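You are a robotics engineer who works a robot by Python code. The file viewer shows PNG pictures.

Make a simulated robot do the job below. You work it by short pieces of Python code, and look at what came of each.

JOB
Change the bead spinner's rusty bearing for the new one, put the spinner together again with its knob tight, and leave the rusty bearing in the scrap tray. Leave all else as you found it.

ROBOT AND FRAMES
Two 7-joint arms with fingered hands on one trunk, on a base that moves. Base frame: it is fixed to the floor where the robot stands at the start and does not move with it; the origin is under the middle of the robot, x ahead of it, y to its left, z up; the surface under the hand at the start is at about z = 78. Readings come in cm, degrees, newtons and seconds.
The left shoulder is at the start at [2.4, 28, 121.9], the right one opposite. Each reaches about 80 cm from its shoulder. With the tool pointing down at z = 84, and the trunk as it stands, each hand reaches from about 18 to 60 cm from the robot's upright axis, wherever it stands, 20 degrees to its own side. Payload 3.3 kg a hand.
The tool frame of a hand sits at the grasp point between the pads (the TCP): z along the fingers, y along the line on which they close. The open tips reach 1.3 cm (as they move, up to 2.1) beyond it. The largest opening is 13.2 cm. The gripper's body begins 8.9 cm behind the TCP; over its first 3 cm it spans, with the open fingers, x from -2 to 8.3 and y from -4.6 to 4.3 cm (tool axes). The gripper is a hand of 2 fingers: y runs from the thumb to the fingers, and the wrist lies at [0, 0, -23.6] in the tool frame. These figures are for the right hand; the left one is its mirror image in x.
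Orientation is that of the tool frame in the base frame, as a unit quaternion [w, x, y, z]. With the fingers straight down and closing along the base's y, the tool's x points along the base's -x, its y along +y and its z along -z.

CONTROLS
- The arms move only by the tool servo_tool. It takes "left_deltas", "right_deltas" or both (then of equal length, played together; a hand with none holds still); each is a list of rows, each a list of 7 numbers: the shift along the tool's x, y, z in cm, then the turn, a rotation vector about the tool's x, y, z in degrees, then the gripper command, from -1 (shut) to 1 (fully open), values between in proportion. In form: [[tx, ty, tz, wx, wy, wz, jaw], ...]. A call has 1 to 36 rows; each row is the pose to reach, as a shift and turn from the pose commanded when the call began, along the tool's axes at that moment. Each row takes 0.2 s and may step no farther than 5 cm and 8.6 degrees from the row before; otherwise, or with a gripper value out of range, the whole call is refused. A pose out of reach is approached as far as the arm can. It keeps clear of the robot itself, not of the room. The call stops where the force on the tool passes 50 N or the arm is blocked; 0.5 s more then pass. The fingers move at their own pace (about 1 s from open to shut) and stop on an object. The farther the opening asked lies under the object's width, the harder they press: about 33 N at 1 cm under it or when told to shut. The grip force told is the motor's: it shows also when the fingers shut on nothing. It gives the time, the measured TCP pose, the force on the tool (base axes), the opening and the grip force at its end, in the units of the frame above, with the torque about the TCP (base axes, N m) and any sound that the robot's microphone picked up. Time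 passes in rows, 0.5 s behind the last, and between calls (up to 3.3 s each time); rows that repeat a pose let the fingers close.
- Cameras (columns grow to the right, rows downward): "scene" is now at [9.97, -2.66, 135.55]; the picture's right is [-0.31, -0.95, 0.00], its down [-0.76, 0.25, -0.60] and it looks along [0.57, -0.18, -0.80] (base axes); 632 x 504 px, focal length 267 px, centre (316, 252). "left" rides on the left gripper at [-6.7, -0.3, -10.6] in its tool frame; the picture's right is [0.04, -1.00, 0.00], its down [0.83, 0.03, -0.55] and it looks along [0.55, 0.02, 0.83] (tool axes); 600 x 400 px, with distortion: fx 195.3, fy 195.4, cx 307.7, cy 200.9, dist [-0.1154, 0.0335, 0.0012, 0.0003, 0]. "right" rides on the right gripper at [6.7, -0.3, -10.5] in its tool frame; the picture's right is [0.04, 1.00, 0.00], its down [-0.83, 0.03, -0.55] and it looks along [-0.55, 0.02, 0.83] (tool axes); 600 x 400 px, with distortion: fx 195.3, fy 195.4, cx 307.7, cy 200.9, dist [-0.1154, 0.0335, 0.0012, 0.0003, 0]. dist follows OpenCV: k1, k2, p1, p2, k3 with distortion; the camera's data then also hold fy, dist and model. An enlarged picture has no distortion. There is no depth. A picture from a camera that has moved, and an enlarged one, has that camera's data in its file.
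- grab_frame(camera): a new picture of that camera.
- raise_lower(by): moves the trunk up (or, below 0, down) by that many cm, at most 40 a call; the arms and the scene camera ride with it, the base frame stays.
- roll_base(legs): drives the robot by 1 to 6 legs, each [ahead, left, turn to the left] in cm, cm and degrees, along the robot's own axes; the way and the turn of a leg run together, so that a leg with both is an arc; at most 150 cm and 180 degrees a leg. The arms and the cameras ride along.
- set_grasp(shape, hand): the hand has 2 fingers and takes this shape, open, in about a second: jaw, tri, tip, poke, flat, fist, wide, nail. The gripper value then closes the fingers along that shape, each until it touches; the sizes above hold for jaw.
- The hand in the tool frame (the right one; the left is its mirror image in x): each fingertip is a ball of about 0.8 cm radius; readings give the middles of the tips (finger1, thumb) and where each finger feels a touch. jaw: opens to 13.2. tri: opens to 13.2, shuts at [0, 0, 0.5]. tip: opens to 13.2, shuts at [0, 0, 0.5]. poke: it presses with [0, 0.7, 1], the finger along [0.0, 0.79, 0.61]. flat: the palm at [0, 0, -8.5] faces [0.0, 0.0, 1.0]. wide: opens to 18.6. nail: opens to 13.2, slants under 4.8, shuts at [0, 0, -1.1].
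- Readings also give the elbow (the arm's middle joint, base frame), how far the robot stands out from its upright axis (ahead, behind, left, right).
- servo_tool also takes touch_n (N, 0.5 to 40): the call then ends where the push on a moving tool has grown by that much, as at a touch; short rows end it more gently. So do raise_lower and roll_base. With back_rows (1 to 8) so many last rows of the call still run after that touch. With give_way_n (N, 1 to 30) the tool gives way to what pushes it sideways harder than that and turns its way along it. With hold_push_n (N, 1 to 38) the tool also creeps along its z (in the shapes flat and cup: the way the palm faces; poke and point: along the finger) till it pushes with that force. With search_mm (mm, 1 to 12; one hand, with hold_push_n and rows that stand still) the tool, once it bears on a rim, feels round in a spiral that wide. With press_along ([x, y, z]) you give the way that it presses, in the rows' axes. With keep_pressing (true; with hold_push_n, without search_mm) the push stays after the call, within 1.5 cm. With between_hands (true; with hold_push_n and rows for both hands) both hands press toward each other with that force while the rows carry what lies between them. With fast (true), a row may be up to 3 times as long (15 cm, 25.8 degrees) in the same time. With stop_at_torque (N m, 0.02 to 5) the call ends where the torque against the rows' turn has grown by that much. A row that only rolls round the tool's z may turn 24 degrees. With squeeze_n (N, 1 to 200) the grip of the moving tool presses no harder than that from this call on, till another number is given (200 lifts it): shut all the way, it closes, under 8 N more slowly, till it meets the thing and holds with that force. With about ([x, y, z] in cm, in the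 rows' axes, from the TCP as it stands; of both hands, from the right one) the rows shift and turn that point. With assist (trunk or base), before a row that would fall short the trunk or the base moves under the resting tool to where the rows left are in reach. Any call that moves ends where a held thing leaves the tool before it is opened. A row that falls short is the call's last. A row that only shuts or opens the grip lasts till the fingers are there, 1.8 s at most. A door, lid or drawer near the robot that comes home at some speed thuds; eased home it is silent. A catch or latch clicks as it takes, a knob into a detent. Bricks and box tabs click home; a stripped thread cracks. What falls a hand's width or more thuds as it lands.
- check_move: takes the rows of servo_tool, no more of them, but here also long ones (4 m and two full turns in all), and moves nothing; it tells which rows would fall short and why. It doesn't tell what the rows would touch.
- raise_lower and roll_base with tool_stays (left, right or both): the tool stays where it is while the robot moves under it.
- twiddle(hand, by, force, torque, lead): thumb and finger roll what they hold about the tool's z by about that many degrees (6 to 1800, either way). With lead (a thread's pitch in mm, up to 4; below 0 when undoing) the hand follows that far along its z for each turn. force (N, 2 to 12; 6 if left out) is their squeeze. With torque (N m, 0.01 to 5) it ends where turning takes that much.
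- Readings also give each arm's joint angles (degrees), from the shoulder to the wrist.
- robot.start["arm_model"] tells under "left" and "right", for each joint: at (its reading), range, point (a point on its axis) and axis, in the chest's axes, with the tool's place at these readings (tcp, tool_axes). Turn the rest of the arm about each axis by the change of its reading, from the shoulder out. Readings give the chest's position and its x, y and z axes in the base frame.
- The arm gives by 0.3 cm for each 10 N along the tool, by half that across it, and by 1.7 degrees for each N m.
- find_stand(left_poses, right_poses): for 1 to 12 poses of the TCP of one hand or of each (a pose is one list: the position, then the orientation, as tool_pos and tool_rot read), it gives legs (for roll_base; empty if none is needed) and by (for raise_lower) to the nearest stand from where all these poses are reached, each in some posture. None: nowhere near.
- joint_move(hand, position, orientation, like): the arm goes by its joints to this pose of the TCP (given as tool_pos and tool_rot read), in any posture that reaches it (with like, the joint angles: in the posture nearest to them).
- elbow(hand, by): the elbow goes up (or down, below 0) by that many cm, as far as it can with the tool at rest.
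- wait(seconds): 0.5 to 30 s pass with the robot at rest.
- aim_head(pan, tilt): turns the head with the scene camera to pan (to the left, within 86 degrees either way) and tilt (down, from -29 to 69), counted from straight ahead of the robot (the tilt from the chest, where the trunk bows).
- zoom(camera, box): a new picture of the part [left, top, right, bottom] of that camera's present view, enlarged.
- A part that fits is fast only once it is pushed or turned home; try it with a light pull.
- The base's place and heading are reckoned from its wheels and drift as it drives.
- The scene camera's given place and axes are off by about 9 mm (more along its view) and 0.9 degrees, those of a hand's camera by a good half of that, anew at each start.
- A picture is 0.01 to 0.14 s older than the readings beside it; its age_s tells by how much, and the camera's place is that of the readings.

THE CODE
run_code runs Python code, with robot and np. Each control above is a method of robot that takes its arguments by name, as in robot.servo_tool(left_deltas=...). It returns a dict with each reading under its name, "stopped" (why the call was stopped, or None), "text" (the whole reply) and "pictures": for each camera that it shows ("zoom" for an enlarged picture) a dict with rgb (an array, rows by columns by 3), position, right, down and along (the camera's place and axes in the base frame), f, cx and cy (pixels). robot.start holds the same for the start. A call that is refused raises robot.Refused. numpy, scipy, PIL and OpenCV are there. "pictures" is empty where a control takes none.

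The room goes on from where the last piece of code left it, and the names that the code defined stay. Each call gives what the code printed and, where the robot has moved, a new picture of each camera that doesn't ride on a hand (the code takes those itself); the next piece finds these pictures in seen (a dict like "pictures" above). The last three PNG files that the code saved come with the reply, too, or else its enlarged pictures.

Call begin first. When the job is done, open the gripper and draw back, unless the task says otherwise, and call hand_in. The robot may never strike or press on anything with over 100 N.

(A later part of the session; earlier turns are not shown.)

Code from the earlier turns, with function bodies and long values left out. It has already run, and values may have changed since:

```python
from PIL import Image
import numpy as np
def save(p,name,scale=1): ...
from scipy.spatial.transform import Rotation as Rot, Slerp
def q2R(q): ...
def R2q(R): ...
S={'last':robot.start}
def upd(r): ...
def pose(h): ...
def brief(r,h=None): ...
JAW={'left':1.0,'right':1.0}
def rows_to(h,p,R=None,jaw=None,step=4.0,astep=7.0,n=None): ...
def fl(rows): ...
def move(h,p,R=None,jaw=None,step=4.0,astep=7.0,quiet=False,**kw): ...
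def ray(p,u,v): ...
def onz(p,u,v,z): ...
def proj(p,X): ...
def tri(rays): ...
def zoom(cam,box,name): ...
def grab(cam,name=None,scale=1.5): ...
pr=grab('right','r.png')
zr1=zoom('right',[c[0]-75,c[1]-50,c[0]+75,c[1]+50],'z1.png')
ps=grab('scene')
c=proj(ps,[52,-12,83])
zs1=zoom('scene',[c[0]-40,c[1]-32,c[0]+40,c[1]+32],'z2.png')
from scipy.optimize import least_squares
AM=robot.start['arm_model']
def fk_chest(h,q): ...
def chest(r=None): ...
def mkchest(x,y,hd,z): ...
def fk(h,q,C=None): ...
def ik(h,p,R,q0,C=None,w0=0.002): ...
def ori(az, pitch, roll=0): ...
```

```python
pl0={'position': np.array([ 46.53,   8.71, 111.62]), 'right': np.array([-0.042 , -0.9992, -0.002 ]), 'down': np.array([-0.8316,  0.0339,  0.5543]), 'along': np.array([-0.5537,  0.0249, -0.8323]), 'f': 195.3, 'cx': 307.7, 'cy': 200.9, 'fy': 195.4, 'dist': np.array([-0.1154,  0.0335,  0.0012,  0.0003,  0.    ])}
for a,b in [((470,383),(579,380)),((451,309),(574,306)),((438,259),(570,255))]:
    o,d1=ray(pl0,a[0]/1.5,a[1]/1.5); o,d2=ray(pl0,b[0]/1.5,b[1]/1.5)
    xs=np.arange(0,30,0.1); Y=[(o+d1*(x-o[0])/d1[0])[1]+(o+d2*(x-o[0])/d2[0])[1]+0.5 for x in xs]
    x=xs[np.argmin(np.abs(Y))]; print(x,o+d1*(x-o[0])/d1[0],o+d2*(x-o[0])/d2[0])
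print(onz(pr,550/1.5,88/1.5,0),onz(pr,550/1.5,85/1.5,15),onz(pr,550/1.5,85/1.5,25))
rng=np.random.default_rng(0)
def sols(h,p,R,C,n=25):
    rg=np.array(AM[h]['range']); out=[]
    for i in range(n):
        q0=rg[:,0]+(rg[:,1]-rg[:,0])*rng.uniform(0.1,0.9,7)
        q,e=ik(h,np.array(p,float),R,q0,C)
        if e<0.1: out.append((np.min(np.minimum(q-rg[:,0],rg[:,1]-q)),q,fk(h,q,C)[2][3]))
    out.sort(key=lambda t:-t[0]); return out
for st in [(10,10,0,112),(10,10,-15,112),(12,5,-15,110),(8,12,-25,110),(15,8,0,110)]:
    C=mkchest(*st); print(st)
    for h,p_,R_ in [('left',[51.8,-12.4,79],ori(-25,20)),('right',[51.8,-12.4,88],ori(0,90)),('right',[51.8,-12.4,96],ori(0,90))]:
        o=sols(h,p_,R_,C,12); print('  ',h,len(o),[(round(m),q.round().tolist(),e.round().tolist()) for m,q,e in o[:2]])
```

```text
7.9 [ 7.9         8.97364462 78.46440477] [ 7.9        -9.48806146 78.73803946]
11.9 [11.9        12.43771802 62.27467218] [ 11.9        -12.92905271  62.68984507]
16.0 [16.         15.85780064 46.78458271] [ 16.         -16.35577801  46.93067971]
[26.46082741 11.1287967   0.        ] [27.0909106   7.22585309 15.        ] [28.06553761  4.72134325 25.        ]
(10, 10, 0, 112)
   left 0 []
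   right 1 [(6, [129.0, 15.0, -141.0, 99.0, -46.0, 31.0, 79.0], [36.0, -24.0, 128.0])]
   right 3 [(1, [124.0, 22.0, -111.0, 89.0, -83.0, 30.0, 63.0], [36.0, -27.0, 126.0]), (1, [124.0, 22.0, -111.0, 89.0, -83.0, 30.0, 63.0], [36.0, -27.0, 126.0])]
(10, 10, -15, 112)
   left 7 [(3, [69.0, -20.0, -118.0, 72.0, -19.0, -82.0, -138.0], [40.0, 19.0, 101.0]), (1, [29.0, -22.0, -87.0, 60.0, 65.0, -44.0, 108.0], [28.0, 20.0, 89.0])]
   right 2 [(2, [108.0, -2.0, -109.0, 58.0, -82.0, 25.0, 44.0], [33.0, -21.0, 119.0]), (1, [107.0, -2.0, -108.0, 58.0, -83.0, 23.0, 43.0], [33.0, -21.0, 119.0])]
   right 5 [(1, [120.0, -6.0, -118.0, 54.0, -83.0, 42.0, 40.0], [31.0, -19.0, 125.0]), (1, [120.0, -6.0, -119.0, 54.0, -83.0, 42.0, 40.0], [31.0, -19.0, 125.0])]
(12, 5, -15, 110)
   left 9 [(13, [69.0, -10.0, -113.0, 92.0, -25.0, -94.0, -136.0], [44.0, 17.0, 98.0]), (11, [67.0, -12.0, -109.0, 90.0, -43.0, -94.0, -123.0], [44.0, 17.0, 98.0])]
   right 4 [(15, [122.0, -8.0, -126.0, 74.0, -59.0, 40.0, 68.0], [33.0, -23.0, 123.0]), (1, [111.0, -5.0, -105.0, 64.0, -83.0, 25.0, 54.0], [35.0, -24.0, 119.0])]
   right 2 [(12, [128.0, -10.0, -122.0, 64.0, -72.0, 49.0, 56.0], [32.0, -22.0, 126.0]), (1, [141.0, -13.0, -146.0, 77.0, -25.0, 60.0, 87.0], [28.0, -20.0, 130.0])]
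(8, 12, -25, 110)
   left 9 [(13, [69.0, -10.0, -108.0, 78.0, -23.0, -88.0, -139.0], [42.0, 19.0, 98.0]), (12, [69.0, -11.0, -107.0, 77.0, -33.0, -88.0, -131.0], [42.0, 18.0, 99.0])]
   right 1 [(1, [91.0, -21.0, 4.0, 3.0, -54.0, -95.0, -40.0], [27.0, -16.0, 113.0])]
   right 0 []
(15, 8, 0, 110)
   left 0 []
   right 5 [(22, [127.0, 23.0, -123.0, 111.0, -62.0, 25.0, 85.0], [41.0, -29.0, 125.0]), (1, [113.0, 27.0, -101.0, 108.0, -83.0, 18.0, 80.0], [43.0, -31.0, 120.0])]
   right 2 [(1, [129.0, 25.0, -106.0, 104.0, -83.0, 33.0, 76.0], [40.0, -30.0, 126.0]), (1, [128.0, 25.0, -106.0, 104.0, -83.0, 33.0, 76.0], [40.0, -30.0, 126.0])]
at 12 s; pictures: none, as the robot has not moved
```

```python
def ikc(h,p,R,q0,C,w=1.0):
    rg=np.array(AM[h]['range']); mid=rg.mean(1); half=(rg[:,1]-rg[:,0])/2
    q0=np.clip(np.array(q0,float),rg[:,0]+1.1,rg[:,1]-1.1)
    def f(q):
        pp,RR,_=fk(h,q,C); m=half-np.abs(q-mid)
        return np.r_[pp-p,Rot.from_matrix(RR.T@R).as_rotvec(degrees=True)*0.3,w*0.3*np.exp(-m/15)]
    s=least_squares(f,q0,bounds=(rg[:,0]+0.5,rg[:,1]-0.5),max_nfev=60); q=s.x
    return q,np.linalg.norm(s.fun[:6]),np.min(half-np.abs(q-mid)),fk(h,q,C)[2][3]
import time; t0=time.time()
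res=[]
for x in (8,14):
  for y in (-2,4,10):
    for hd in (0,-15):
      for z in (112,120):
        C=mkchest(x,y,hd,z); row=[]
        for az in (-15,-30):
            q,e,m,el=ikc('left',np.array([51.8,-12.4,79]),ori(az,22),[60,0,-100,80,-20,-80,-130],C); row.append((round(e,1),round(m),el.round().tolist()))
        for zz in (88,98):
            q,e,m,el=ikc('right',np.array([51.8,-12.4,zz]),ori(0,90),[120,20,-115,90,-65,25,70],C); row.append((round(e,1),round(m),el.round().tolist()))
        print((x,y,hd,z),row)
print(time.time()-t0)
```

```text
(8, -2, 0, 112) [(np.float64(0.0), 9, [35.0, 16.0, 101.0]), (np.float64(0.0), 13, [38.0, 19.0, 105.0]), (np.float64(0.0), 22, [37.0, -27.0, 124.0]), (np.float64(0.0), 19, [33.0, -26.0, 130.0])]
(8, -2, 0, 120) [(np.float64(0.0), 4, [32.0, 15.0, 104.0]), (np.float64(0.0), 5, [35.0, 18.0, 106.0]), (np.float64(0.0), 22, [39.0, -27.0, 126.0]), (np.float64(0.0), 22, [36.0, -27.0, 133.0])]
(8, -2, -15, 112) [(np.float64(0.0), 17, [42.0, 15.0, 98.0]), (np.float64(0.0), 21, [44.0, 14.0, 105.0]), (np.float64(0.9), 1, [30.0, -23.0, 121.0]), (np.float64(1.1), 1, [27.0, -23.0, 128.0])]
(8, -2, -15, 120) [(np.float64(0.0), 14, [39.0, 12.0, 105.0]), (np.float64(0.0), 1, [41.0, 10.0, 110.0]), (np.float64(1.0), 1, [31.0, -24.0, 123.0]), (np.float64(0.9), 1, [29.0, -23.0, 131.0])]
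(8, 4, 0, 112) [(np.float64(0.3), 0, [32.0, 19.0, 98.0]), (np.float64(0.0), 6, [36.0, 21.0, 102.0]), (np.float64(0.0), 22, [37.0, -26.0, 124.0]), (np.float64(0.0), 18, [33.0, -25.0, 130.0])]
(8, 4, 0, 120) [(np.float64(1.8), 0, [30.0, 19.0, 103.0]), (np.float64(0.0), 1, [32.0, 20.0, 105.0]), (np.float64(0.0), 23, [39.0, -27.0, 126.0]), (np.float64(0.0), 21, [36.0, -26.0, 134.0])]
(8, 4, -15, 112) [(np.float64(0.0), 12, [39.0, 16.0, 99.0]), (np.float64(0.0), 17, [43.0, 18.0, 103.0]), (np.float64(0.0), 5, [31.0, -20.0, 121.0]), (np.float64(0.1), 2, [28.0, -18.0, 126.0])]
(8, 4, -15, 120) [(np.float64(0.0), 6, [36.0, 15.0, 104.0]), (np.float64(0.0), 9, [39.0, 17.0, 106.0]), (np.float64(0.0), 5, [32.0, -20.0, 123.0]), (np.float64(0.0), 5, [30.0, -20.0, 130.0])]
(8, 10, 0, 112) [(np.float64(3.8), 0, [32.0, 25.0, 98.0]), (np.float64(1.0), 0, [33.0, 25.0, 99.0]), (np.float64(0.0), 20, [36.0, -25.0, 124.0]), (np.float64(0.0), 16, [33.0, -23.0, 130.0])]
(8, 10, 0, 120) [(np.float64(5.3), 0, [30.0, 25.0, 103.0]), (np.float64(2.8), 0, [31.0, 25.0, 104.0]), (np.float64(0.0), 22, [38.0, -25.0, 126.0]), (np.float64(0.0), 20, [35.0, -25.0, 134.0])]
(8, 10, -15, 112) [(np.float64(0.0), 1, [35.0, 18.0, 98.0]), (np.float64(0.0), 9, [40.0, 21.0, 101.0]), (np.float64(0.0), 15, [31.0, -18.0, 121.0]), (np.float64(0.0), 7, [28.0, -15.0, 126.0])]
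(8, 10, -15, 120) [(np.float64(1.5), 1, [32.0, 19.0, 102.0]), (np.float64(0.0), 4, [36.0, 20.0, 104.0]), (np.float64(0.0), 15, [32.0, -19.0, 124.0]), (np.float64(0.0), 14, [30.0, -18.0, 130.0])]
(14, -2, 0, 112) [(np.float64(0.0), 7, [40.0, 16.0, 99.0]), (np.float64(0.0), 8, [43.0, 16.0, 105.0]), (np.float64(0.0), 26, [42.0, -30.0, 126.0]), (np.float64(0.0), 25, [38.0, -29.0, 132.0])]
(14, -2, 0, 120) [(np.float64(0.0), 1, [38.0, 13.0, 105.0]), (np.float64(0.3), 1, [40.0, 17.0, 105.0]), (np.float64(0.0), 25, [45.0, -29.0, 128.0]), (np.float64(0.0), 26, [41.0, -30.0, 135.0])]
(14, -2, -15, 112) [(np.float64(0.0), 7, [46.0, 13.0, 97.0]), (np.float64(0.0), 17, [48.0, 15.0, 100.0]), (np.float64(0.0), 8, [36.0, -26.0, 123.0]), (np.float64(0.0), 6, [32.0, -24.0, 129.0])]
(14, -2, -15, 120) [(np.float64(0.0), 12, [43.0, 11.0, 103.0]), (np.float64(0.0), 9, [45.0, 10.0, 107.0]), (np.float64(0.0), 7, [38.0, -26.0, 125.0]), (np.float64(0.0), 8, [35.0, -26.0, 133.0])]
(14, 4, 0, 112) [(np.float64(1.0), 1, [38.0, 19.0, 98.0]), (np.float64(0.0), 3, [41.0, 20.0, 102.0]), (np.float64(0.0), 24, [41.0, -29.0, 126.0]), (np.float64(0.0), 23, [37.0, -28.0, 132.0])]
(14, 4, 0, 120) [(np.float64(2.1), 0, [36.0, 19.0, 102.0]), (np.float64(0.1), 0, [37.0, 19.0, 104.0]), (np.float64(0.0), 24, [44.0, -29.0, 128.0]), (np.float64(0.0), 24, [41.0, -29.0, 136.0])]
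(14, 4, -15, 112) [(np.float64(0.0), 8, [43.0, 15.0, 97.0]), (np.float64(0.0), 14, [47.0, 17.0, 101.0]), (np.float64(0.0), 17, [36.0, -25.0, 124.0]), (np.float64(0.0), 16, [32.0, -23.0, 130.0])]
(14, 4, -15, 120) [(np.float64(0.0), 3, [40.0, 14.0, 103.0]), (np.float64(0.0), 6, [44.0, 15.0, 107.0]), (np.float64(0.0), 17, [38.0, -26.0, 126.0]), (np.float64(0.0), 17, [35.0, -25.0, 134.0])]
(14, 10, 0, 112) [(np.float64(4.1), 0, [38.0, 25.0, 98.0]), (np.float64(1.3), 0, [39.0, 25.0, 99.0]), (np.float64(0.0), 22, [40.0, -28.0, 126.0]), (np.float64(0.0), 20, [36.0, -27.0, 132.0])]
(14, 10, 0, 120) [(np.float64(5.3), 0, [36.0, 25.0, 103.0]), (np.float64(2.8), 0, [37.0, 25.0, 104.0]), (np.float64(0.0), 23, [43.0, -28.0, 127.0]), (np.float64(0.0), 22, [39.0, -28.0, 135.0])]
(14, 10, -15, 112) [(np.float64(0.8), 1, [41.0, 18.0, 97.0]), (np.float64(0.0), 6, [44.0, 20.0, 100.0]), (np.float64(0.0), 23, [35.0, -24.0, 125.0]), (np.float64(0.0), 20, [31.0, -22.0, 131.0])]
(14, 10, -15, 120) [(np.float64(2.1), 0, [38.0, 19.0, 102.0]), (np.float64(0.0), 1, [40.0, 19.0, 104.0]), (np.float64(0.0), 23, [37.0, -24.0, 127.0]), (np.float64(0.0), 23, [34.0, -23.0, 134.0])]
8.002733707427979
at 12 s; pictures: none, as the robot has not moved
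```

```python
def chk(h,p,R=None):
    r=robot.check_move(**{h+'_deltas':fl(rows_to(h,p,R)[:36])}); print(r['text'][:900]); return r
chk('right',[42,-2,106])
r=move('right',[42,-2,106],ori(0,90)); print(r['right_elbow'],r['stands out'])
```

```text
every row is in reach
right fingertips at the last pose, as now bent (base frame): [[41.9, 5.5, 105.6], [41.9, -9.3, 105.6]]
right pos [41.9, -1.82, 106.27] rot [-0.001, -0.002, 1.0, -0.001] F [0.1, 0.4, -0.8] T [-0.02, -0.02, 0.0] gap 13.19 gf 0.1 J [128.2, 7.8, -116.7, 84.8, -72.9, 38.4, 74.1]
t 13.7 stopped: None
[26.42, -17.51, 138.45] [46.5, 28.0, 58.7, 36.1]
at 14 s; pictures: scene
```

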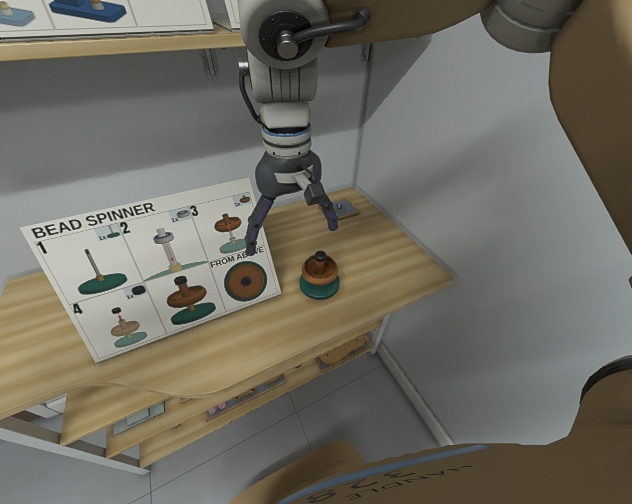

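```python
r=upd(robot.roll_base(legs=[[8.5,-12,0],[0,0,-5]])); print(r['robot x, y, heading'],r['stopped'],r['stands out']); brief(r)
r=upd(robot.raise_lower(by=-7)); print(r['text'])
r=upd(robot.aim_head(pan=-10,tilt=50))
```

```text
[8.64, 0.12, -4.3] None [46.6, 30.6, 58.7, 36.1]
left pos [38.77, 34.03, 104.24] rot [-0.001, 0.041, 0.999, 0.0] F [0.1, 0.5, 0.0] T [0.01, 0.01, 0.0] gap 13.19 gf 0.2 J [147.2, 58.5, -124.9, 133.7, -82.8, 29.5, -111.7]
right pos [48.96, -17.15, 106.12] rot [-0.002, 0.039, 0.999, 0.0] F [0.0, 0.6, 0.2] T [-0.03, 0.0, -0.05] gap 13.19 gf 0.0 J [128.2, 7.8, -116.8, 84.6, -72.9, 38.4, 73.9]
t 16.0 stopped: None
t: 17.4
left_tool_pos: [38.79, 34.04, 97.52]
left_tool_rot: [-0.001, 0.041, 0.999, 0.0]
left_force: [-0.2, 0.5, 0.1]
left_torque: [0.02, 0.01, 0.0]
left_finger_gap: 13.19
left_grasp_force: 0.0
left_shape: jaw
left_fingertips: [[-0.02, 7.42, 0.55], [0.02, -7.53, 0.45]]
left_joint angles: [147.9, 59.5, -123.3, 134.8, -83.8, 29.7, -111.2]
left_elbow: [26.06, 50.94, 127.73]
right_tool_pos: [48.86, -17.05, 99.26]
right_tool_rot: [-0.001, 0.039, 0.999, 0.0]
right_force: [-0.2, -0.6, 0.0]
right_torque: [0.01, 0.01, 0.01]
right_finger_gap: 13.19
right_grasp_force: 0.0
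right_shape: jaw
right_fingertips: [[-0.06, 7.38, 0.54], [0.03, -7.41, 0.44]]
right_joint angles: [123.8, 9.6, -106.3, 82.9, -83.8, 32.0, 70.6]
right_elbow: [33.84, -32.29, 129.34]
trunk travel left (down, up): [-42.9, 33.2]
robot x, y, heading: [8.64, 0.12, -4.3]
stands out: [46.6, 30.6, 58.9, 36.7]
chest position: [9.54, 0.24, 114.87]
chest axes: [[0.9959, -0.0797, -0.0434], [0.0797, 0.9968, -0.0012], [0.0433, -0.0022, 0.9991]]
head pan, tilt: [-25.1, 45.0]
at 19 s; pictures: scene
```

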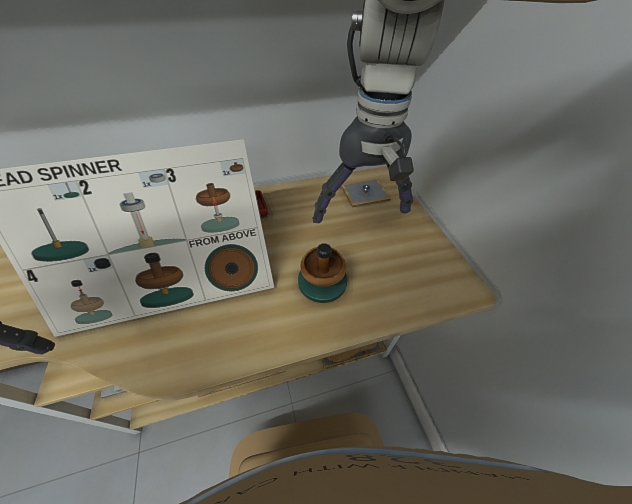

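```python
CAL=[]
def shot(h,X,half=40,name=None):
    p=grab(h); c=proj(p,X)
    if h=='scene': box=[c[0]-half,c[1]-half*504/632,c[0]+half,c[1]+half*504/632]
    else: box=[c[0]-half,c[1]-half*2/3,c[0]+half,c[1]+half*2/3]
    z=robot.zoom(camera=h,box=[int(round(b)) for b in box])['pictures']['zoom']
    if name: save(z,name)
    z['tool']=pose(h) if h!='scene' else None
    return z
def montage(ims,name,cols=2,scale=1):
    ims=[np.asarray(i['rgb'] if isinstance(i,dict) else i) for i in ims]
    H=max(i.shape[0] for i in ims);W=max(i.shape[1] for i in ims)
    rows=(len(ims)+cols-1)//cols; M=np.zeros((rows*H,cols*W,3),np.uint8)
    for k,i in enumerate(ims): M[k//cols*H:k//cols*H+i.shape[0],k%cols*W:k%cols*W+i.shape[1]]=i
    im=Image.fromarray(M)
    if scale!=1: im=im.resize((int(im.width*scale),int(im.height*scale)),Image.LANCZOS)
    im.save(name)
K0=np.array([51.8,-12.4,89.3])
for roll in (0,-90,-180,80):
    if roll==-180: move('right',[51.8,-12.4,94],ori(0,90,-135),quiet=True)
    if roll==80: move('right',[51.8,-12.4,94],ori(0,90,-50),quiet=True)
    r=move('right',[51.8,-12.4,94],ori(0,90,roll)); 
    r=move('right',[51.8,-12.4,94],ori(0,90,roll),quiet=True); print(r['right_tool_pos'],r['right_elbow'])
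    CAL.append(shot('right',K0+[0,0,-2],75))
montage(CAL,'m.png')
```

```text
right pos [51.89, -12.29, 93.85] rot [0.002, 0.001, 1.0, -0.001] F [-0.2, 0.1, 0.2] T [0.01, -0.02, -0.04] gap 13.19 gf 0.0 J [121.1, -2.4, -118.8, 73.5, -69.3, 35.6, 70.5]
t 19.9 stopped: None
[51.66, -12.6, 94.03] [35.2, -26.57, 127.74]
right pos [51.91, -12.37, 93.89] rot [-0.002, 0.708, -0.707, 0.001] F [-0.1, 0.5, -0.9] T [0.01, -0.01, -0.02] gap 13.19 gf 0.0 J [128.4, -4.9, -132.0, 78.5, -51.3, 43.3, -9.5]
t 23.7 stopped: None
[51.82, -12.44, 94.12] [33.76, -25.36, 130.28]
right pos [52.04, -12.46, 94.03] rot [-0.001, 1.0, 0.003, -0.003] F [0.5, -0.2, -0.3] T [0.0, 0.02, 0.03] gap 13.19 gf 0.1 J [128.5, -5.4, -133.2, 78.1, -50.0, 44.4, -99.4]
t 27.8 stopped: None
[51.7, -12.37, 93.9] [33.57, -25.87, 130.37]
right pos [51.8, -12.38, 94.06] rot [0.001, 0.641, 0.767, 0.003] F [-0.2, -0.6, -0.5] T [-0.02, -0.02, -0.01] gap 13.19 gf 0.0 J [120.0, -1.4, -116.9, 73.4, -71.0, 33.9, 149.4]
t 36.9 stopped: None
[51.82, -12.34, 94.06] [35.34, -26.52, 127.41]
at 38 s; pictures: scene, m.png
```

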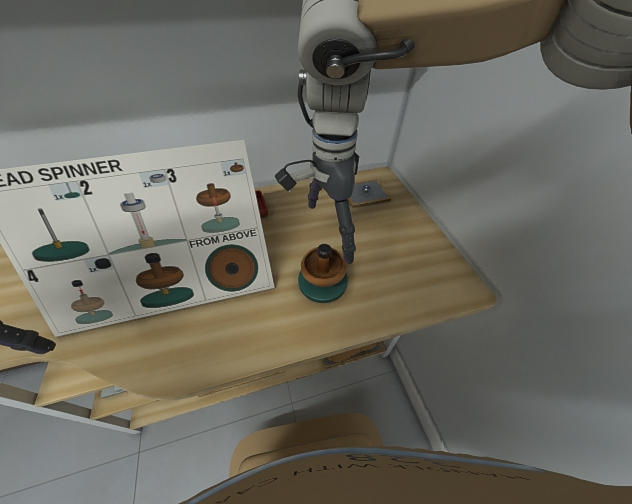

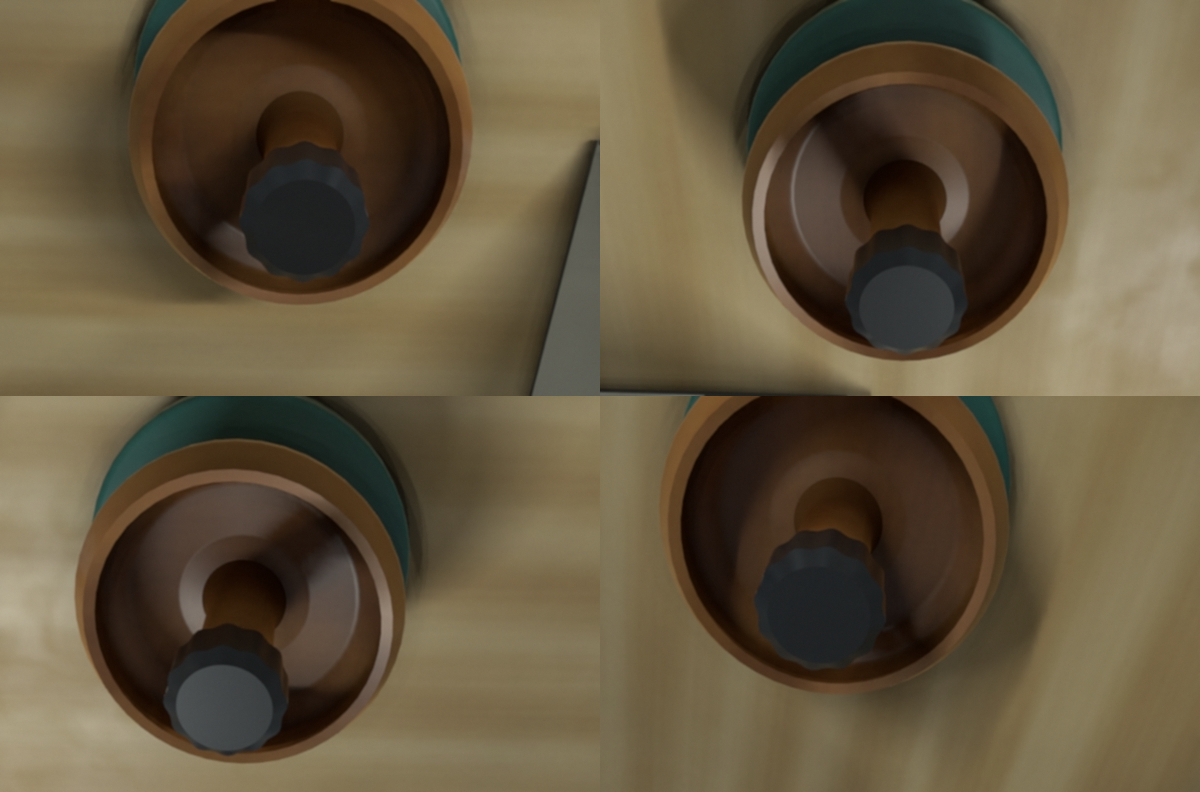

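```python
px=[(304,227),(307,306),(225,310),(220,218)]
for z_,(u,v) in zip(CAL,px): print(onz(z_,u,v,89.3).round(2),z_['position'],z_['tool'][0], z_['f'])
print(tri([ray(z_,u,v) for z_,(u,v) in zip(CAL,px)]))
A=[];b=[]
for z_,(u,v) in zip(CAL,px):
    R=z_['tool'][1]; X=onz(z_,u,v,89.3)
    A.append(np.c_[np.eye(2),R[:2,:2]]); b.append(X[:2])
A=np.vstack(A);b=np.concatenate(b); s=np.linalg.lstsq(A,b,rcond=None)[0]; print(s,(A@s-b).round(2))
zs=shot('scene',[s[0],s[1],84],40,'z1.png')
print({k:v for k,v in zs.items() if k!='rgb'})
```

```text
[ 51.53 -12.32  89.3 ] [ 45.09 -12.88 104.82] [ 51.66 -12.6   94.03] 740.4
[ 51.58 -10.71  89.3 ] [ 52.03 -19.1  104.79] [ 51.82 -12.44  94.12] 740.4
[ 49.91 -10.71  89.3 ] [ 58.07 -12.22 104.54] [ 51.7  -12.37  93.9 ] 739.5
[ 49.99 -12.31  89.3 ] [ 50.23  -5.83 104.61] [ 51.82 -12.34  94.06] 740.4
(array([ 50.83295176, -11.61983571,  91.01607433]), [0.7587227329816918, 0.7980758297896877, 0.7334045931399915, 0.8172253633936153])
[ 50.7132567  -11.47993413  -0.76930171  -0.83234175] [-0.04  0.   -0.04  0.    0.04  0.07  0.04 -0.07]
{'position': array([ 19.25,  -1.97, 129.05]), 'right': array([-0.2507, -0.9681,  0.0023]), 'down': array([-0.7444,  0.1913, -0.6397]), 'along': array([ 0.6188, -0.1621, -0.7686]), 'f': 2103.3, 'cx': 268.8, 'cy': 118.1, 'age_s': 0.042, 'tool': None}
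at 38 s; pictures: z1.png
```

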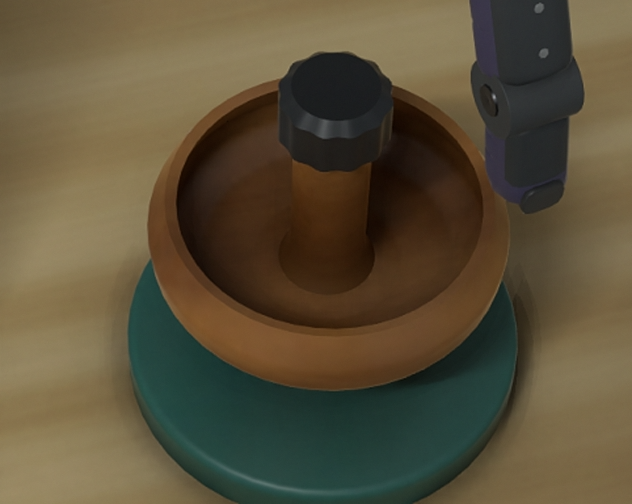

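```python
CMD={}; NAV={}
def resync(h=None):
    for hh in ([h] if h else ['left','right']): CMD[hh]=pose(hh); NAV[hh]=1
resync()
def rows_to(h,p,R=None,jaw=None,step=4.0,astep=7.0,n=None):
    p0,R0=CMD[h]
    if R is None: R=R0
    if jaw is None: jaw=JAW[h]
    d=R0.T@(np.array(p,float)-p0)
    w=Rot.from_matrix(R0.T@R).as_rotvec(degrees=True)
    if n is None: n=int(max(1,np.ceil(np.linalg.norm(d)/step),np.ceil(np.linalg.norm(w)/astep)))
    return [[*(d*i/n),*(w*i/n),jaw] for i in range(1,n+1)]
def servo(h,rows,free=True,**kw):
    r=upd(robot.servo_tool(**{h+'_deltas':fl(rows)},**kw)); JAW[h]=rows[-1][6]
    p0,R0=CMD[h]; l=np.array(rows[-1],float)
    p1=p0+R0@l[:3]; R1=R0@Rot.from_rotvec(l[3:6],degrees=True).as_matrix()
    pm,Rm=pose(h); e=Rot.from_matrix(R1.T@Rm).as_rotvec(degrees=True)
    if r['stopped'] or any(k in kw for k in ('hold_push_n','give_way_n','about')) or np.linalg.norm(pm-p1)>0.8 or np.linalg.norm(e)>2.5: resync(h)
    elif free:
        NAV[h]=min(NAV[h]+1,8); g=1/NAV[h]
        CMD[h]=(p1+g*(pm-p1),R1@Rot.from_rotvec(g*e,degrees=True).as_matrix())
    else: CMD[h]=(p1,R1)
    return r
def move(h,p=None,R=None,jaw=None,step=4.0,astep=7.0,quiet=False,free=True,n=None,**kw):
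    if jaw is not None: JAW[h]=jaw
    if p is None: p=CMD[h][0]
    while True:
        rows=rows_to(h,p,R,None,step,astep,n)
        r=servo(h,rows[:36],free,**kw)
        if len(rows)<=36 or r['stopped']: break
    if not quiet: brief(r,h)
    return r
def jawv(gap): return float(np.clip(gap/13.2*2-1,-1,1))
AX=np.array([50.71,-11.48])
r=move('right',[*AX,96],ori(0,90,0))
r=upd(robot.set_grasp(shape='tip',hand='right')); JAW['right']=1
r=move('right',jaw=-1,n=1); print(r['right_fingertips'])
r=move('right',[*AX,93.5])
r=move('right',[*AX,89],step=0.25,touch_n=2); print(r['text'])
```

```text
right pos [50.72, -11.67, 95.92] rot [-0.001, 0.002, 1.0, 0.002] F [-0.3, 0.1, -0.5] T [0.02, 0.0, 0.0] gap 13.19 gf 0.2 J [130.7, -4.6, -129.0, 80.2, -53.8, 44.4, 81.7]
t 40.4 stopped: None
right pos [50.73, -11.71, 95.92] rot [-0.001, 0.005, 1.0, 0.0] F [-0.3, -0.8, -0.5] T [-0.02, -0.01, -0.01] gap 3.09 gf 0.1 J [130.7, -4.6, -129.0, 80.2, -53.8, 44.4, 81.7]
t 46.8 stopped: None
[[-0.01, 0.41, 0.47], [-0.02, -4.24, 0.37]]
right pos [50.56, -11.55, 93.53] rot [-0.002, 0.005, 1.0, 0.0] F [-0.2, 0.0, 0.1] T [-0.03, 0.01, 0.01] gap 1.83 gf 0.1 J [127.7, -4.4, -128.9, 81.2, -53.1, 40.7, 82.8]
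t 47.6 stopped: None
right pos [50.65, -11.56, 90.9] rot [-0.001, 0.005, 1.0, 0.0] F [-0.2, -1.3, 0.5] T [0.0, -0.01, 0.01] gap 0.02 gf 33.2 J [124.1, -4.6, -129.1, 81.4, -52.4, 37.1, 83.3]
t 50.7 stopped: stopped in row 12 (right hand): the force on the tool changed by as much as was asked; the commanded pose now lies on the row's line, as far along as the tool got
t: 50.7
left_tool_pos: [38.73, 34.13, 97.39]
left_tool_rot: [-0.001, 0.041, 0.999, 0.0]
left_force: [-0.9, -0.3, 0.7]
left_torque: [-0.04, -0.05, -0.01]
left_finger_gap: 13.19
left_grasp_force: 0.1
left_shape: jaw
left_fingertips: [[-0.02, 7.42, 0.55], [0.02, -7.53, 0.45]]
left_joint angles: [148.1, 59.3, -123.1, 134.8, -83.9, 30.0, -111.1]
left_elbow: [25.89, 50.85, 127.42]
right_tool_pos: [50.65, -11.56, 90.9]
right_tool_rot: [-0.001, 0.005, 1.0, 0.0]
right_force: [-0.2, -1.3, 0.5]
right_torque: [0.0, -0.01, 0.01]
right_finger_gap: 0.02
right_grasp_force: 33.2
right_shape: tip
right_fingertips: [[-0.01, 0.41, 0.47], [0.01, -0.59, 0.29]]
right_joint angles: [124.1, -4.6, -129.1, 81.4, -52.4, 37.1, 83.3]
right_elbow: [34.54, -25.43, 128.51]
right joints allow a turn about the tool's z of: [100.0, -270.0]
trunk travel left (down, up): [-42.8, 33.3]
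robot x, y, heading: [8.64, 0.13, -4.3]
stands out: [47.3, 30.6, 58.9, 33.8]
chest position: [9.58, 0.31, 114.66]
chest axes: [[0.9958, -0.0797, -0.0443], [0.0797, 0.9968, -0.0016], [0.0443, -0.0019, 0.999]]
head pan, tilt: [-9.9, 50.0]
stopped in row 12 (right hand): the force on the tool changed by as much as was asked; the commanded pose now lies on the row's line, as far along as the tool got
at 51 s; pictures: scene
```

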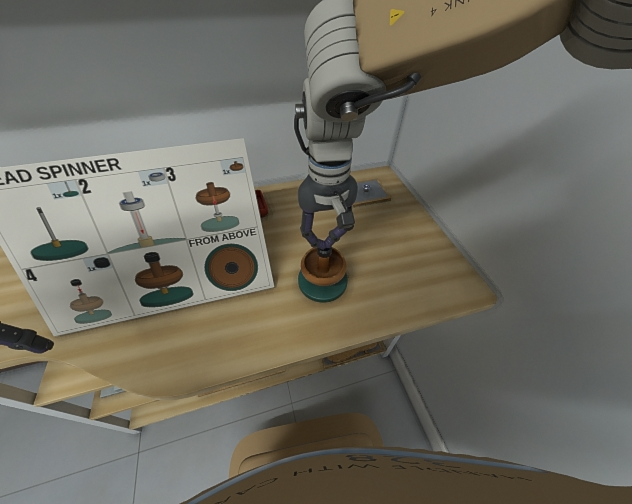

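```python
zs=shot('scene',[*AX,91],45); zr=shot('right',[*AX,90.5],75); montage([zs,zr],'m.png')
r=move('right',[*AX,95])
for j in (-0.8,-0.6,-0.4,-0.2,-0.5,-0.8):
    r=servo('right',[[0,0,0,0,0,0,j]]*5); print(j,r['right_finger_gap'],r['right_fingertips'],r['right_tool_pos'])
```

```text
right pos [50.86, -11.33, 95.17] rot [-0.001, 0.004, 1.0, 0.0] F [0.9, 0.0, -0.4] T [-0.02, 0.0, -0.02] gap 0.02 gf 32.8 J [128.9, -4.8, -128.0, 79.2, -55.2, 43.0, 81.0]
t 51.6 stopped: None
-0.8 1.33 [[0.0, 1.47, 0.55], [0.0, -1.55, 0.39]] [50.86, -11.34, 95.15]
-0.6 2.68 [[0.0, 2.13, 0.52], [0.04, -2.21, 0.37]] [50.86, -11.35, 95.15]
-0.4 4.05 [[-0.01, 2.82, 0.5], [-0.04, -2.92, 0.38]] [50.86, -11.35, 95.15]
-0.2 5.22 [[-0.06, 3.45, 0.52], [0.02, -3.48, 0.41]] [50.86, -11.35, 95.15]
-0.5 3.31 [[-0.03, 2.36, 0.45], [0.02, -2.48, 0.48]] [50.86, -11.35, 95.15]
-0.8 1.15 [[-0.03, 1.39, 0.42], [-0.02, -1.5, 0.49]] [50.86, -11.35, 95.15]
at 61 s; pictures: scene, m.png
```

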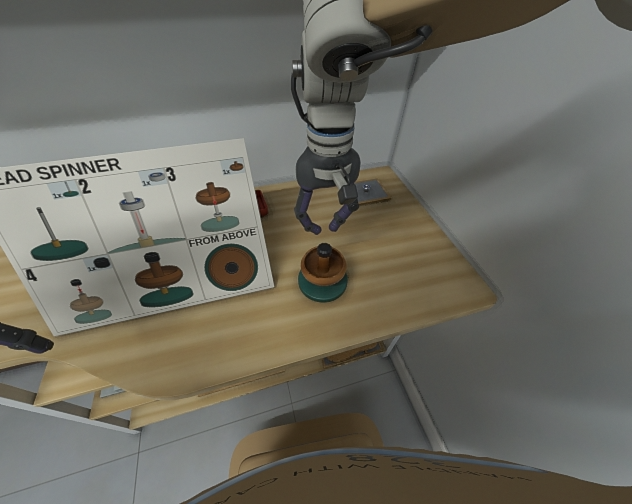

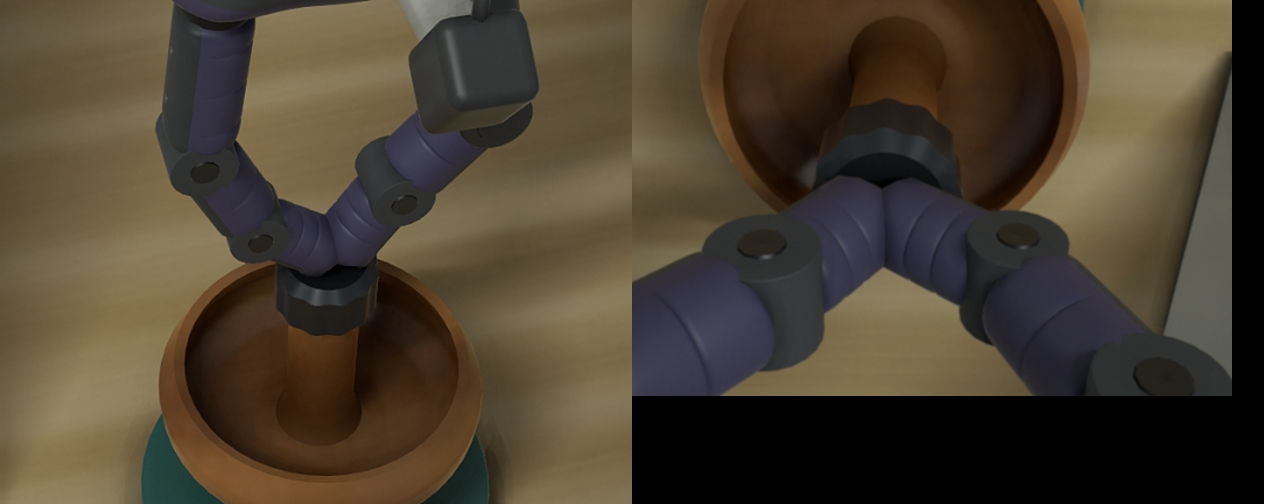

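```python
r=move('right',[50.7,-26,96])
r=upd(robot.set_grasp(shape='jaw',hand='right')); JAW['right']=1
ims=[]
for j in (-0.65,):
    r=servo('right',[[0,0,0,0,0,0,j]]*8); print(j,r['right_finger_gap'],r['right_fingertips'],r['right_tool_pos'])
    ims.append(shot('scene',[50.7,-26,99],60)); ims.append(shot('right',[50.7,-26,97],130))
r=move('right',[50.7,-26,82],jaw=-0.8); print(r['right_elbow'],r['stands out'])
r=move('right',[50.7,-26,78],step=0.25,touch_n=2); print(r['right_fingertips'])
r=upd(robot.wait(seconds=1)); brief(r,'right')
ims.append(shot('scene',[50.7,-26,82],60)); ims.append(shot('right',[50.7,-26,80],130))
montage(ims,'m.png')
r=move('right',[50.7,-26,90])
```

```text
right pos [50.68, -26.03, 95.77] rot [0.0, 0.003, 1.0, 0.002] F [-1.0, -0.4, 0.2] T [-0.01, 0.0, 0.04] gap 1.17 gf 0.1 J [129.7, 18.0, -128.6, 89.0, -65.0, 35.7, 62.7]
t 62.6 stopped: None
-0.65 2.35 [[-0.11, 2.01, 0.48], [0.0, -1.99, 0.51]] [50.69, -26.0, 95.77]
right pos [50.78, -26.07, 81.87] rot [-0.002, 0.004, 1.0, 0.001] F [0.1, 0.1, -0.1] T [0.01, 0.0, 0.01] gap 1.39 gf 0.1 J [108.8, 19.7, -125.8, 86.8, -60.6, 17.1, 62.5]
t 68.4 stopped: None
[35.58, -37.82, 121.11] [49.2, 30.6, 58.9, 43.0]
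right pos [50.84, -26.0, 79.41] rot [-0.001, 0.004, 1.0, 0.001] F [0.6, 0.2, 0.2] T [-0.02, 0.06, -0.05] gap 1.4 gf 0.0 J [105.2, 19.4, -126.3, 85.5, -58.8, 14.5, 62.2]
t 71.3 stopped: stopped in row 12 (right hand): the force on the tool changed by as much as was asked; the commanded pose now lies on the row's line, as far along as the tool got
[[0.01, 1.39, 0.54], [0.02, -1.48, 0.43]]
right pos [50.84, -26.01, 79.46] rot [-0.001, 0.004, 1.0, 0.0] F [0.8, 0.9, 2.3] T [-0.06, -0.02, 0.01] gap 1.2 gf 0.2 J [105.3, 19.4, -126.3, 85.6, -58.9, 14.5, 62.2]
t 72.3 stopped: None
right pos [50.63, -26.1, 90.02] rot [0.0, 0.004, 1.0, 0.002] F [-0.2, 0.6, -0.5] T [0.01, 0.03, 0.0] gap 1.42 gf 0.0 J [118.1, 21.7, -121.0, 89.5, -69.0, 24.0, 61.7]
t 73.3 stopped: None
at 73 s; pictures: scene, m.png
```

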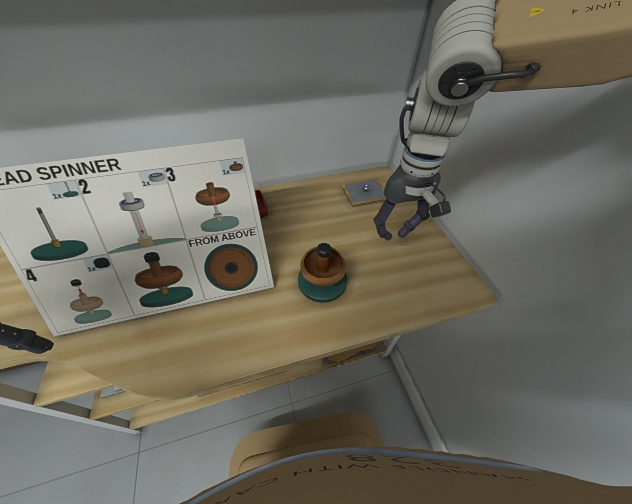

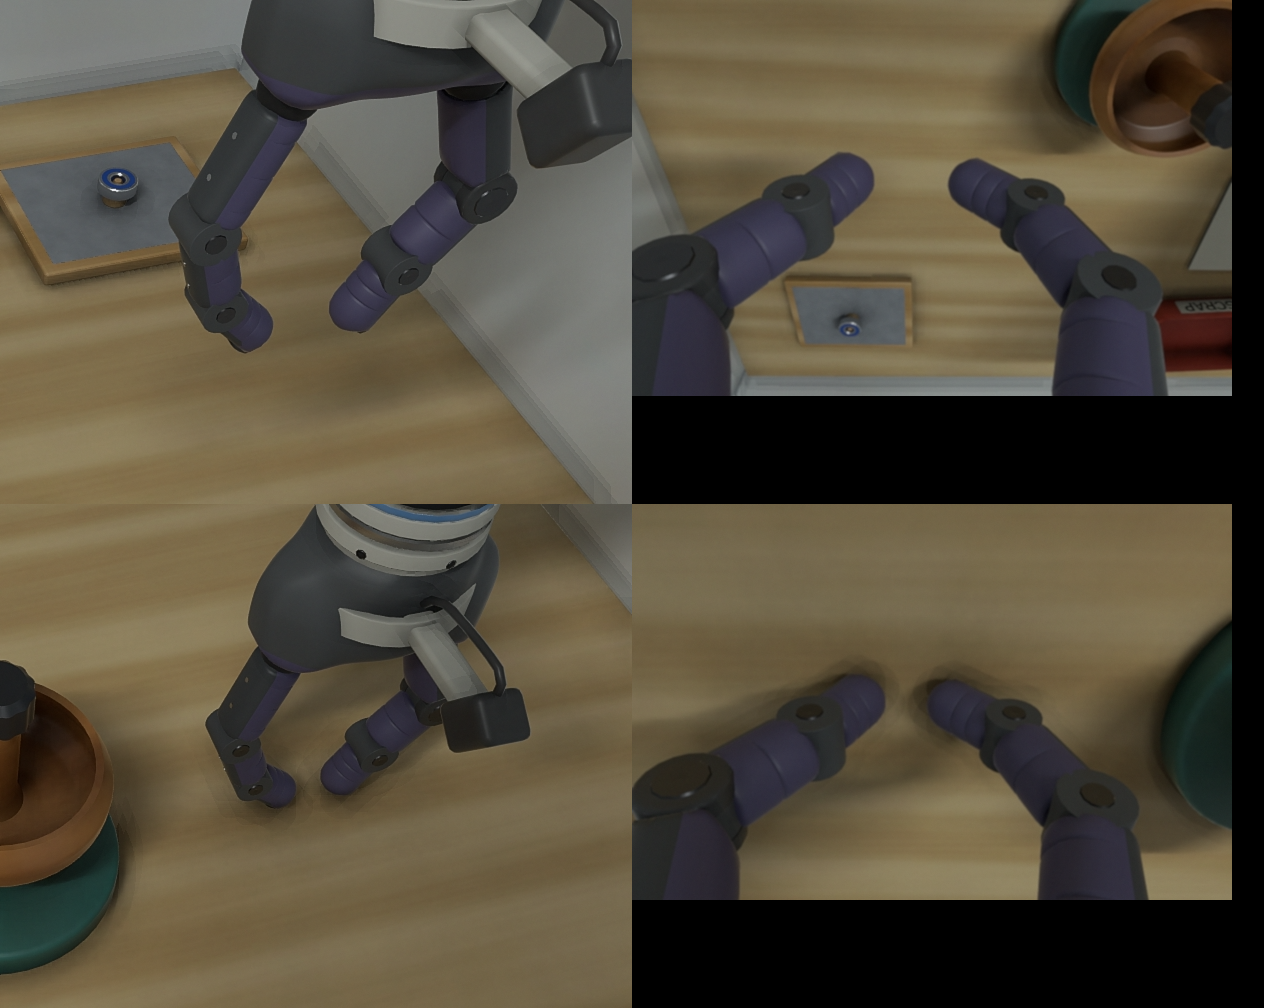

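```python
r=move('right',[52,-22,99]); print(r['right_elbow'],r['stands out'])
C=chest()
for az in (-20,-28,-35):
    RL=ori(az,18); 
    for back,up in ((0,0),(8,1),(10,8)):
        P=np.array([*AX,79.2])-RL[:,2]*back+[0,0,up]
        q,e,m,el=ikc('left',P,RL,[60,0,-100,80,-20,-80,-130],C); print(az,P.round(1),q.round(),round(e,2),round(m),el.round())
RL=ori(-28,18)
P=np.array([*AX,79.2])-RL[:,2]*10+[0,0,12]
q,e,m,el=ikc('left',P,RL,[60,0,-100,80,-20,-80,-130],C)
q0=np.array(S['last']['left_joint angles'])
for s_ in np.linspace(0,1,9):
    pp,RR,pts=fk('left',q0+(q-q0)*s_); print(pp.round(),pts[3].round(),pts[5].round(),RR[:,2].round(1))
```

```text
right pos [51.91, -22.1, 98.98] rot [-0.001, 0.004, 1.0, 0.001] F [1.1, 0.5, 0.3] T [-0.03, 0.0, 0.0] gap 1.42 gf 0.2 J [129.6, 10.6, -123.9, 79.1, -71.9, 40.6, 59.9]
t 74.5 stopped: None
[32.73, -33.03, 131.16] [50.1, 30.6, 58.8, 38.3]
-20 [ 50.7 -11.5  79.2] [  72.  -17. -132.   84.   -6.  -86. -137.] 0.01 6 [ 37.  16. 104.]
-20 [43.6 -8.9 82.7] [  65.  -12. -118.  101.  -34. -105. -126.] 0.01 10 [ 37.  18. 101.]
-20 [41.8 -8.2 90.3] [  68.   -8. -110.  117.  -19. -114. -149.] 0.02 1 [ 38.  19. 102.]
-28 [ 50.7 -11.5  79.2] [  79.  -17. -141.   89.    2.  -81. -136.] 0.03 6 [ 38.  16. 106.]
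-28 [44.  -7.9 82.7] [  71.  -10. -121.  107.  -48. -100. -110.] 0.01 13 [ 38.  19. 103.]
-28 [42.3 -7.  90.3] [  71.   -1. -110.  124.  -30. -106. -141.] 0.01 9 [ 40.  23. 103.]
-35 [ 50.7 -11.5  79.2] [  76.  -11. -146.   89.   39.  -71. -171.] 0.21 1 [ 39.  19. 105.]
-35 [44.5 -7.1 82.7] [  79.  -13. -129.  110.  -59.  -95.  -91.] 0.01 10 [ 39.  17. 107.]
-35 [42.9 -6.  90.3] [  76.    3. -110.  128.  -45.  -99. -127.] 0.0 16 [ 41.  25. 106.]
[38. 34. 98.] [ 26.  51. 128.] [ 38.  34. 121.] [ 0.  0. -1.]
[44. 31. 95.] [ 30.  48. 128.] [ 40.  30. 118.] [ 0.2  0.  -1. ]
[49. 25. 93.] [ 34.  45. 126.] [ 40.  26. 115.] [ 0.4 -0.  -0.9]
[52. 18. 91.] [ 37.  42. 124.] [ 40.  22. 111.] [ 0.5 -0.2 -0.9]
[52. 10. 90.] [ 40.  38. 120.] [ 38.  18. 108.] [ 0.6 -0.3 -0.7]
[50.  2. 90.] [ 42.  35. 116.] [ 35.  14. 104.] [ 0.6 -0.5 -0.6]
[48. -4. 91.] [ 42.  31. 111.] [ 31.  10. 102.] [ 0.7 -0.6 -0.5]
[45. -7. 93.] [ 41.  28. 105.] [ 27.   6. 101.] [ 0.8 -0.6 -0.3]
[42. -7. 94.] [ 39.  24. 101.] [ 22.   4. 102.] [ 0.8 -0.4 -0.3]
at 75 s; pictures: scene
```

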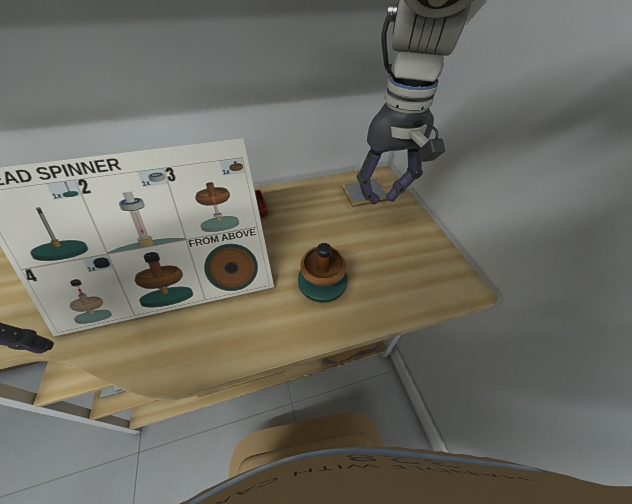

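```python
r=upd(robot.joint_move(hand='left',position=[float(x) for x in P],orientation=[float(x) for x in R2q(RL)],like=[float(x) for x in q])); resync('left'); brief(r); print(r['left_elbow'])
pl=grab('left','l.png')
```

```text
Traceback (most recent call last):
  File "code23", line 2, in <module>
    r=upd(robot.joint_move(hand='left',position=[float(x) for x in P],orientation=[float(x) for x in R2q(RL)],like=[float(x) for x in q])); resync('left'); brief(r); print(r['left_elbow'])
          ~~~~~~~~~~~~~~~~^^^^^^^^^^^^^^^^^^^^^^^^^^^^^^^^^^^^^^^^^^^^^^^^^^^^^^^^^^^^^^^^^^^^^^^^^^^^^^^^^^^^^^^^^^^^^^^^^^^^^^^^^^^^^^^
Refused: it found no way there; nothing moved
at 75 s; pictures: scene
```

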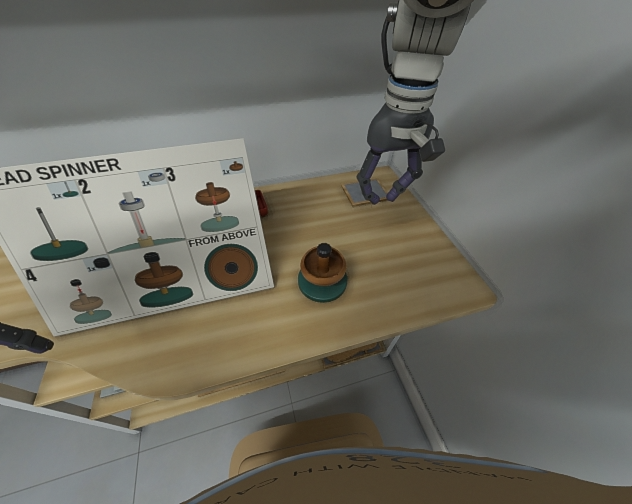

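```python
def relrow(h,p,R,jaw=None):
    p0,R0=CMD[h]; return [*(R0.T@(np.array(p,float)-p0)),*Rot.from_matrix(R0.T@R).as_rotvec(degrees=True),JAW[h] if jaw is None else jaw]
def chkp(h,wps):
    r=robot.check_move(**{h+'_deltas':fl([relrow(h,p,R) for p,R in wps])}); print(r['text'][:1200]); return r
resync('left')
for az in (-28,-40):
    RL=ori(az,18)
    chkp('left',[([42,12,92],ori(-20,60)),([43,-2,86],ori(az,35)),(np.array([*AX,79.2])-RL[:,2]*8+[0,0,1],RL),([*AX,79.2],RL)])
    print(robot.find_stand(left_poses=fl([[*AX,79.2,*R2q(RL)],[*(np.array([*AX,79.2])-RL[:,2]*8+[0,0,1]),*R2q(RL)]]),right_poses=fl([[*AX,89,*R2q(ori(0,90))],[*AX,100,*R2q(ori(0,90))]]))['text'])
```

```text
left hand would fall short: row 1, 2, 3, 4 (row 1: joint 3, 4 at its end (1 is at the shoulder); short by 14.9 cm and 22.0 degrees; another posture of the arm reaches the last pose; with assist the robot looks for a place from which the rows are in reach)
left fingertips at the last pose, as now bent (base frame): [[54.7, -5.2, 79.0], [47.7, -18.4, 79.0]]
legs: []
by: 0.0
left hand would fall short: row 1, 2, 3, 4 (row 1: joint 3, 4 at its end (1 is at the shoulder); short by 14.9 cm and 22.0 degrees; another posture of the arm reaches the last pose; with assist the robot looks for a place from which the rows are in reach)
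left fingertips at the last pose, as now bent (base frame): [[55.9, -6.2, 79.0], [46.4, -17.6, 79.0]]
legs: []
by: 0.0
at 75 s; pictures: scene
```

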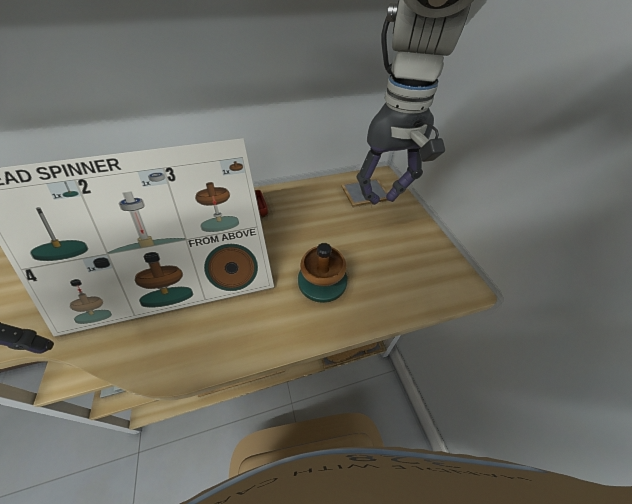

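```python
C=chest()
P=np.array([46,3,91.]);R1=ori(-40,38)
q,e,m,el=ikc('left',P,R1,[76,3,-110,110,-45,-70,-127],C); print(q.round(),e,m,el)
q0=np.array(S['last']['left_joint angles'])
for s_ in np.linspace(0,1,6):
    pp,RR,pts=fk('left',q0+(q-q0)*s_); print(pp.round(),pts[3].round(),pts[5].round(),RR[:,2].round(1))
def jmove(h,P,R,q):
    r=upd(robot.joint_move(hand=h,position=[float(x) for x in P],orientation=[float(x) for x in R2q(R)],like=[float(x) for x in q])); resync(h); brief(r,h); print(r[h+'_elbow'],r['stands out']); return r
r=jmove('left',P,R1,q)
for az in (-28,-35):
    RL=ori(az,18)
    chkp('left',[(np.array([*AX,79.2])-RL[:,2]*9+[0,0,1],RL),([*AX,79.2],RL)])
pl=grab('left','l.png')
```

```text
[ 111.   14. -119.  141.  -53.  -58.  -99.] 0.011506600470194188 3.4164818477526353 [ 41.35233201  30.35894166 122.56673675]
[38. 34. 98.] [ 26.  51. 128.] [ 38.  34. 121.] [ 0.  0. -1.]
[44. 32. 96.] [ 30.  48. 129.] [ 39.  30. 119.] [ 0.2  0.1 -1. ]
[48. 27. 94.] [ 33.  44. 129.] [ 39.  26. 116.] [ 0.4  0.  -0.9]
[50. 20. 92.] [ 37.  40. 128.] [ 38.  22. 112.] [ 0.5 -0.1 -0.8]
[50. 11. 91.] [ 40.  35. 126.] [ 35.  18. 109.] [ 0.6 -0.3 -0.7]
[46.  3. 91.] [ 41.  30. 123.] [ 32.  15. 106.] [ 0.6 -0.5 -0.6]
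left pos [45.98, 3.02, 91.06] rot [0.412, 0.307, 0.845, -0.151] F [1.2, 0.3, -0.2] T [0.01, 0.01, 0.0] gap 13.19 gf 0.0 J [110.5, 13.1, -117.6, 142.2, -58.0, -58.6, -94.6]
t 77.4 stopped: None
[41.58, 29.94, 122.43] [50.1, 30.6, 39.8, 38.4]
left hand would fall short: row 1, 2 (row 1: the arm would meet the robot's body; short by 11.0 cm and 19.0 degrees; another posture of the arm reaches the last pose; with assist the robot looks for a place from which the rows are in reach)
left fingertips at the last pose, as now bent (base frame): [[54.6, -5.2, 79.0], [47.6, -18.3, 78.9]]
left hand would fall short: row 1, 2 (row 1: the arm can't take that pose from this posture; short by 9.5 cm and 16.0 degrees; another posture of the arm reaches the last pose; with assist the robot looks for a place from which the rows are in reach)
left fingertips at the last pose, as now bent (base frame): [[55.4, -5.7, 79.0], [46.8, -17.9, 78.9]]
at 77 s; pictures: scene, l.png
```

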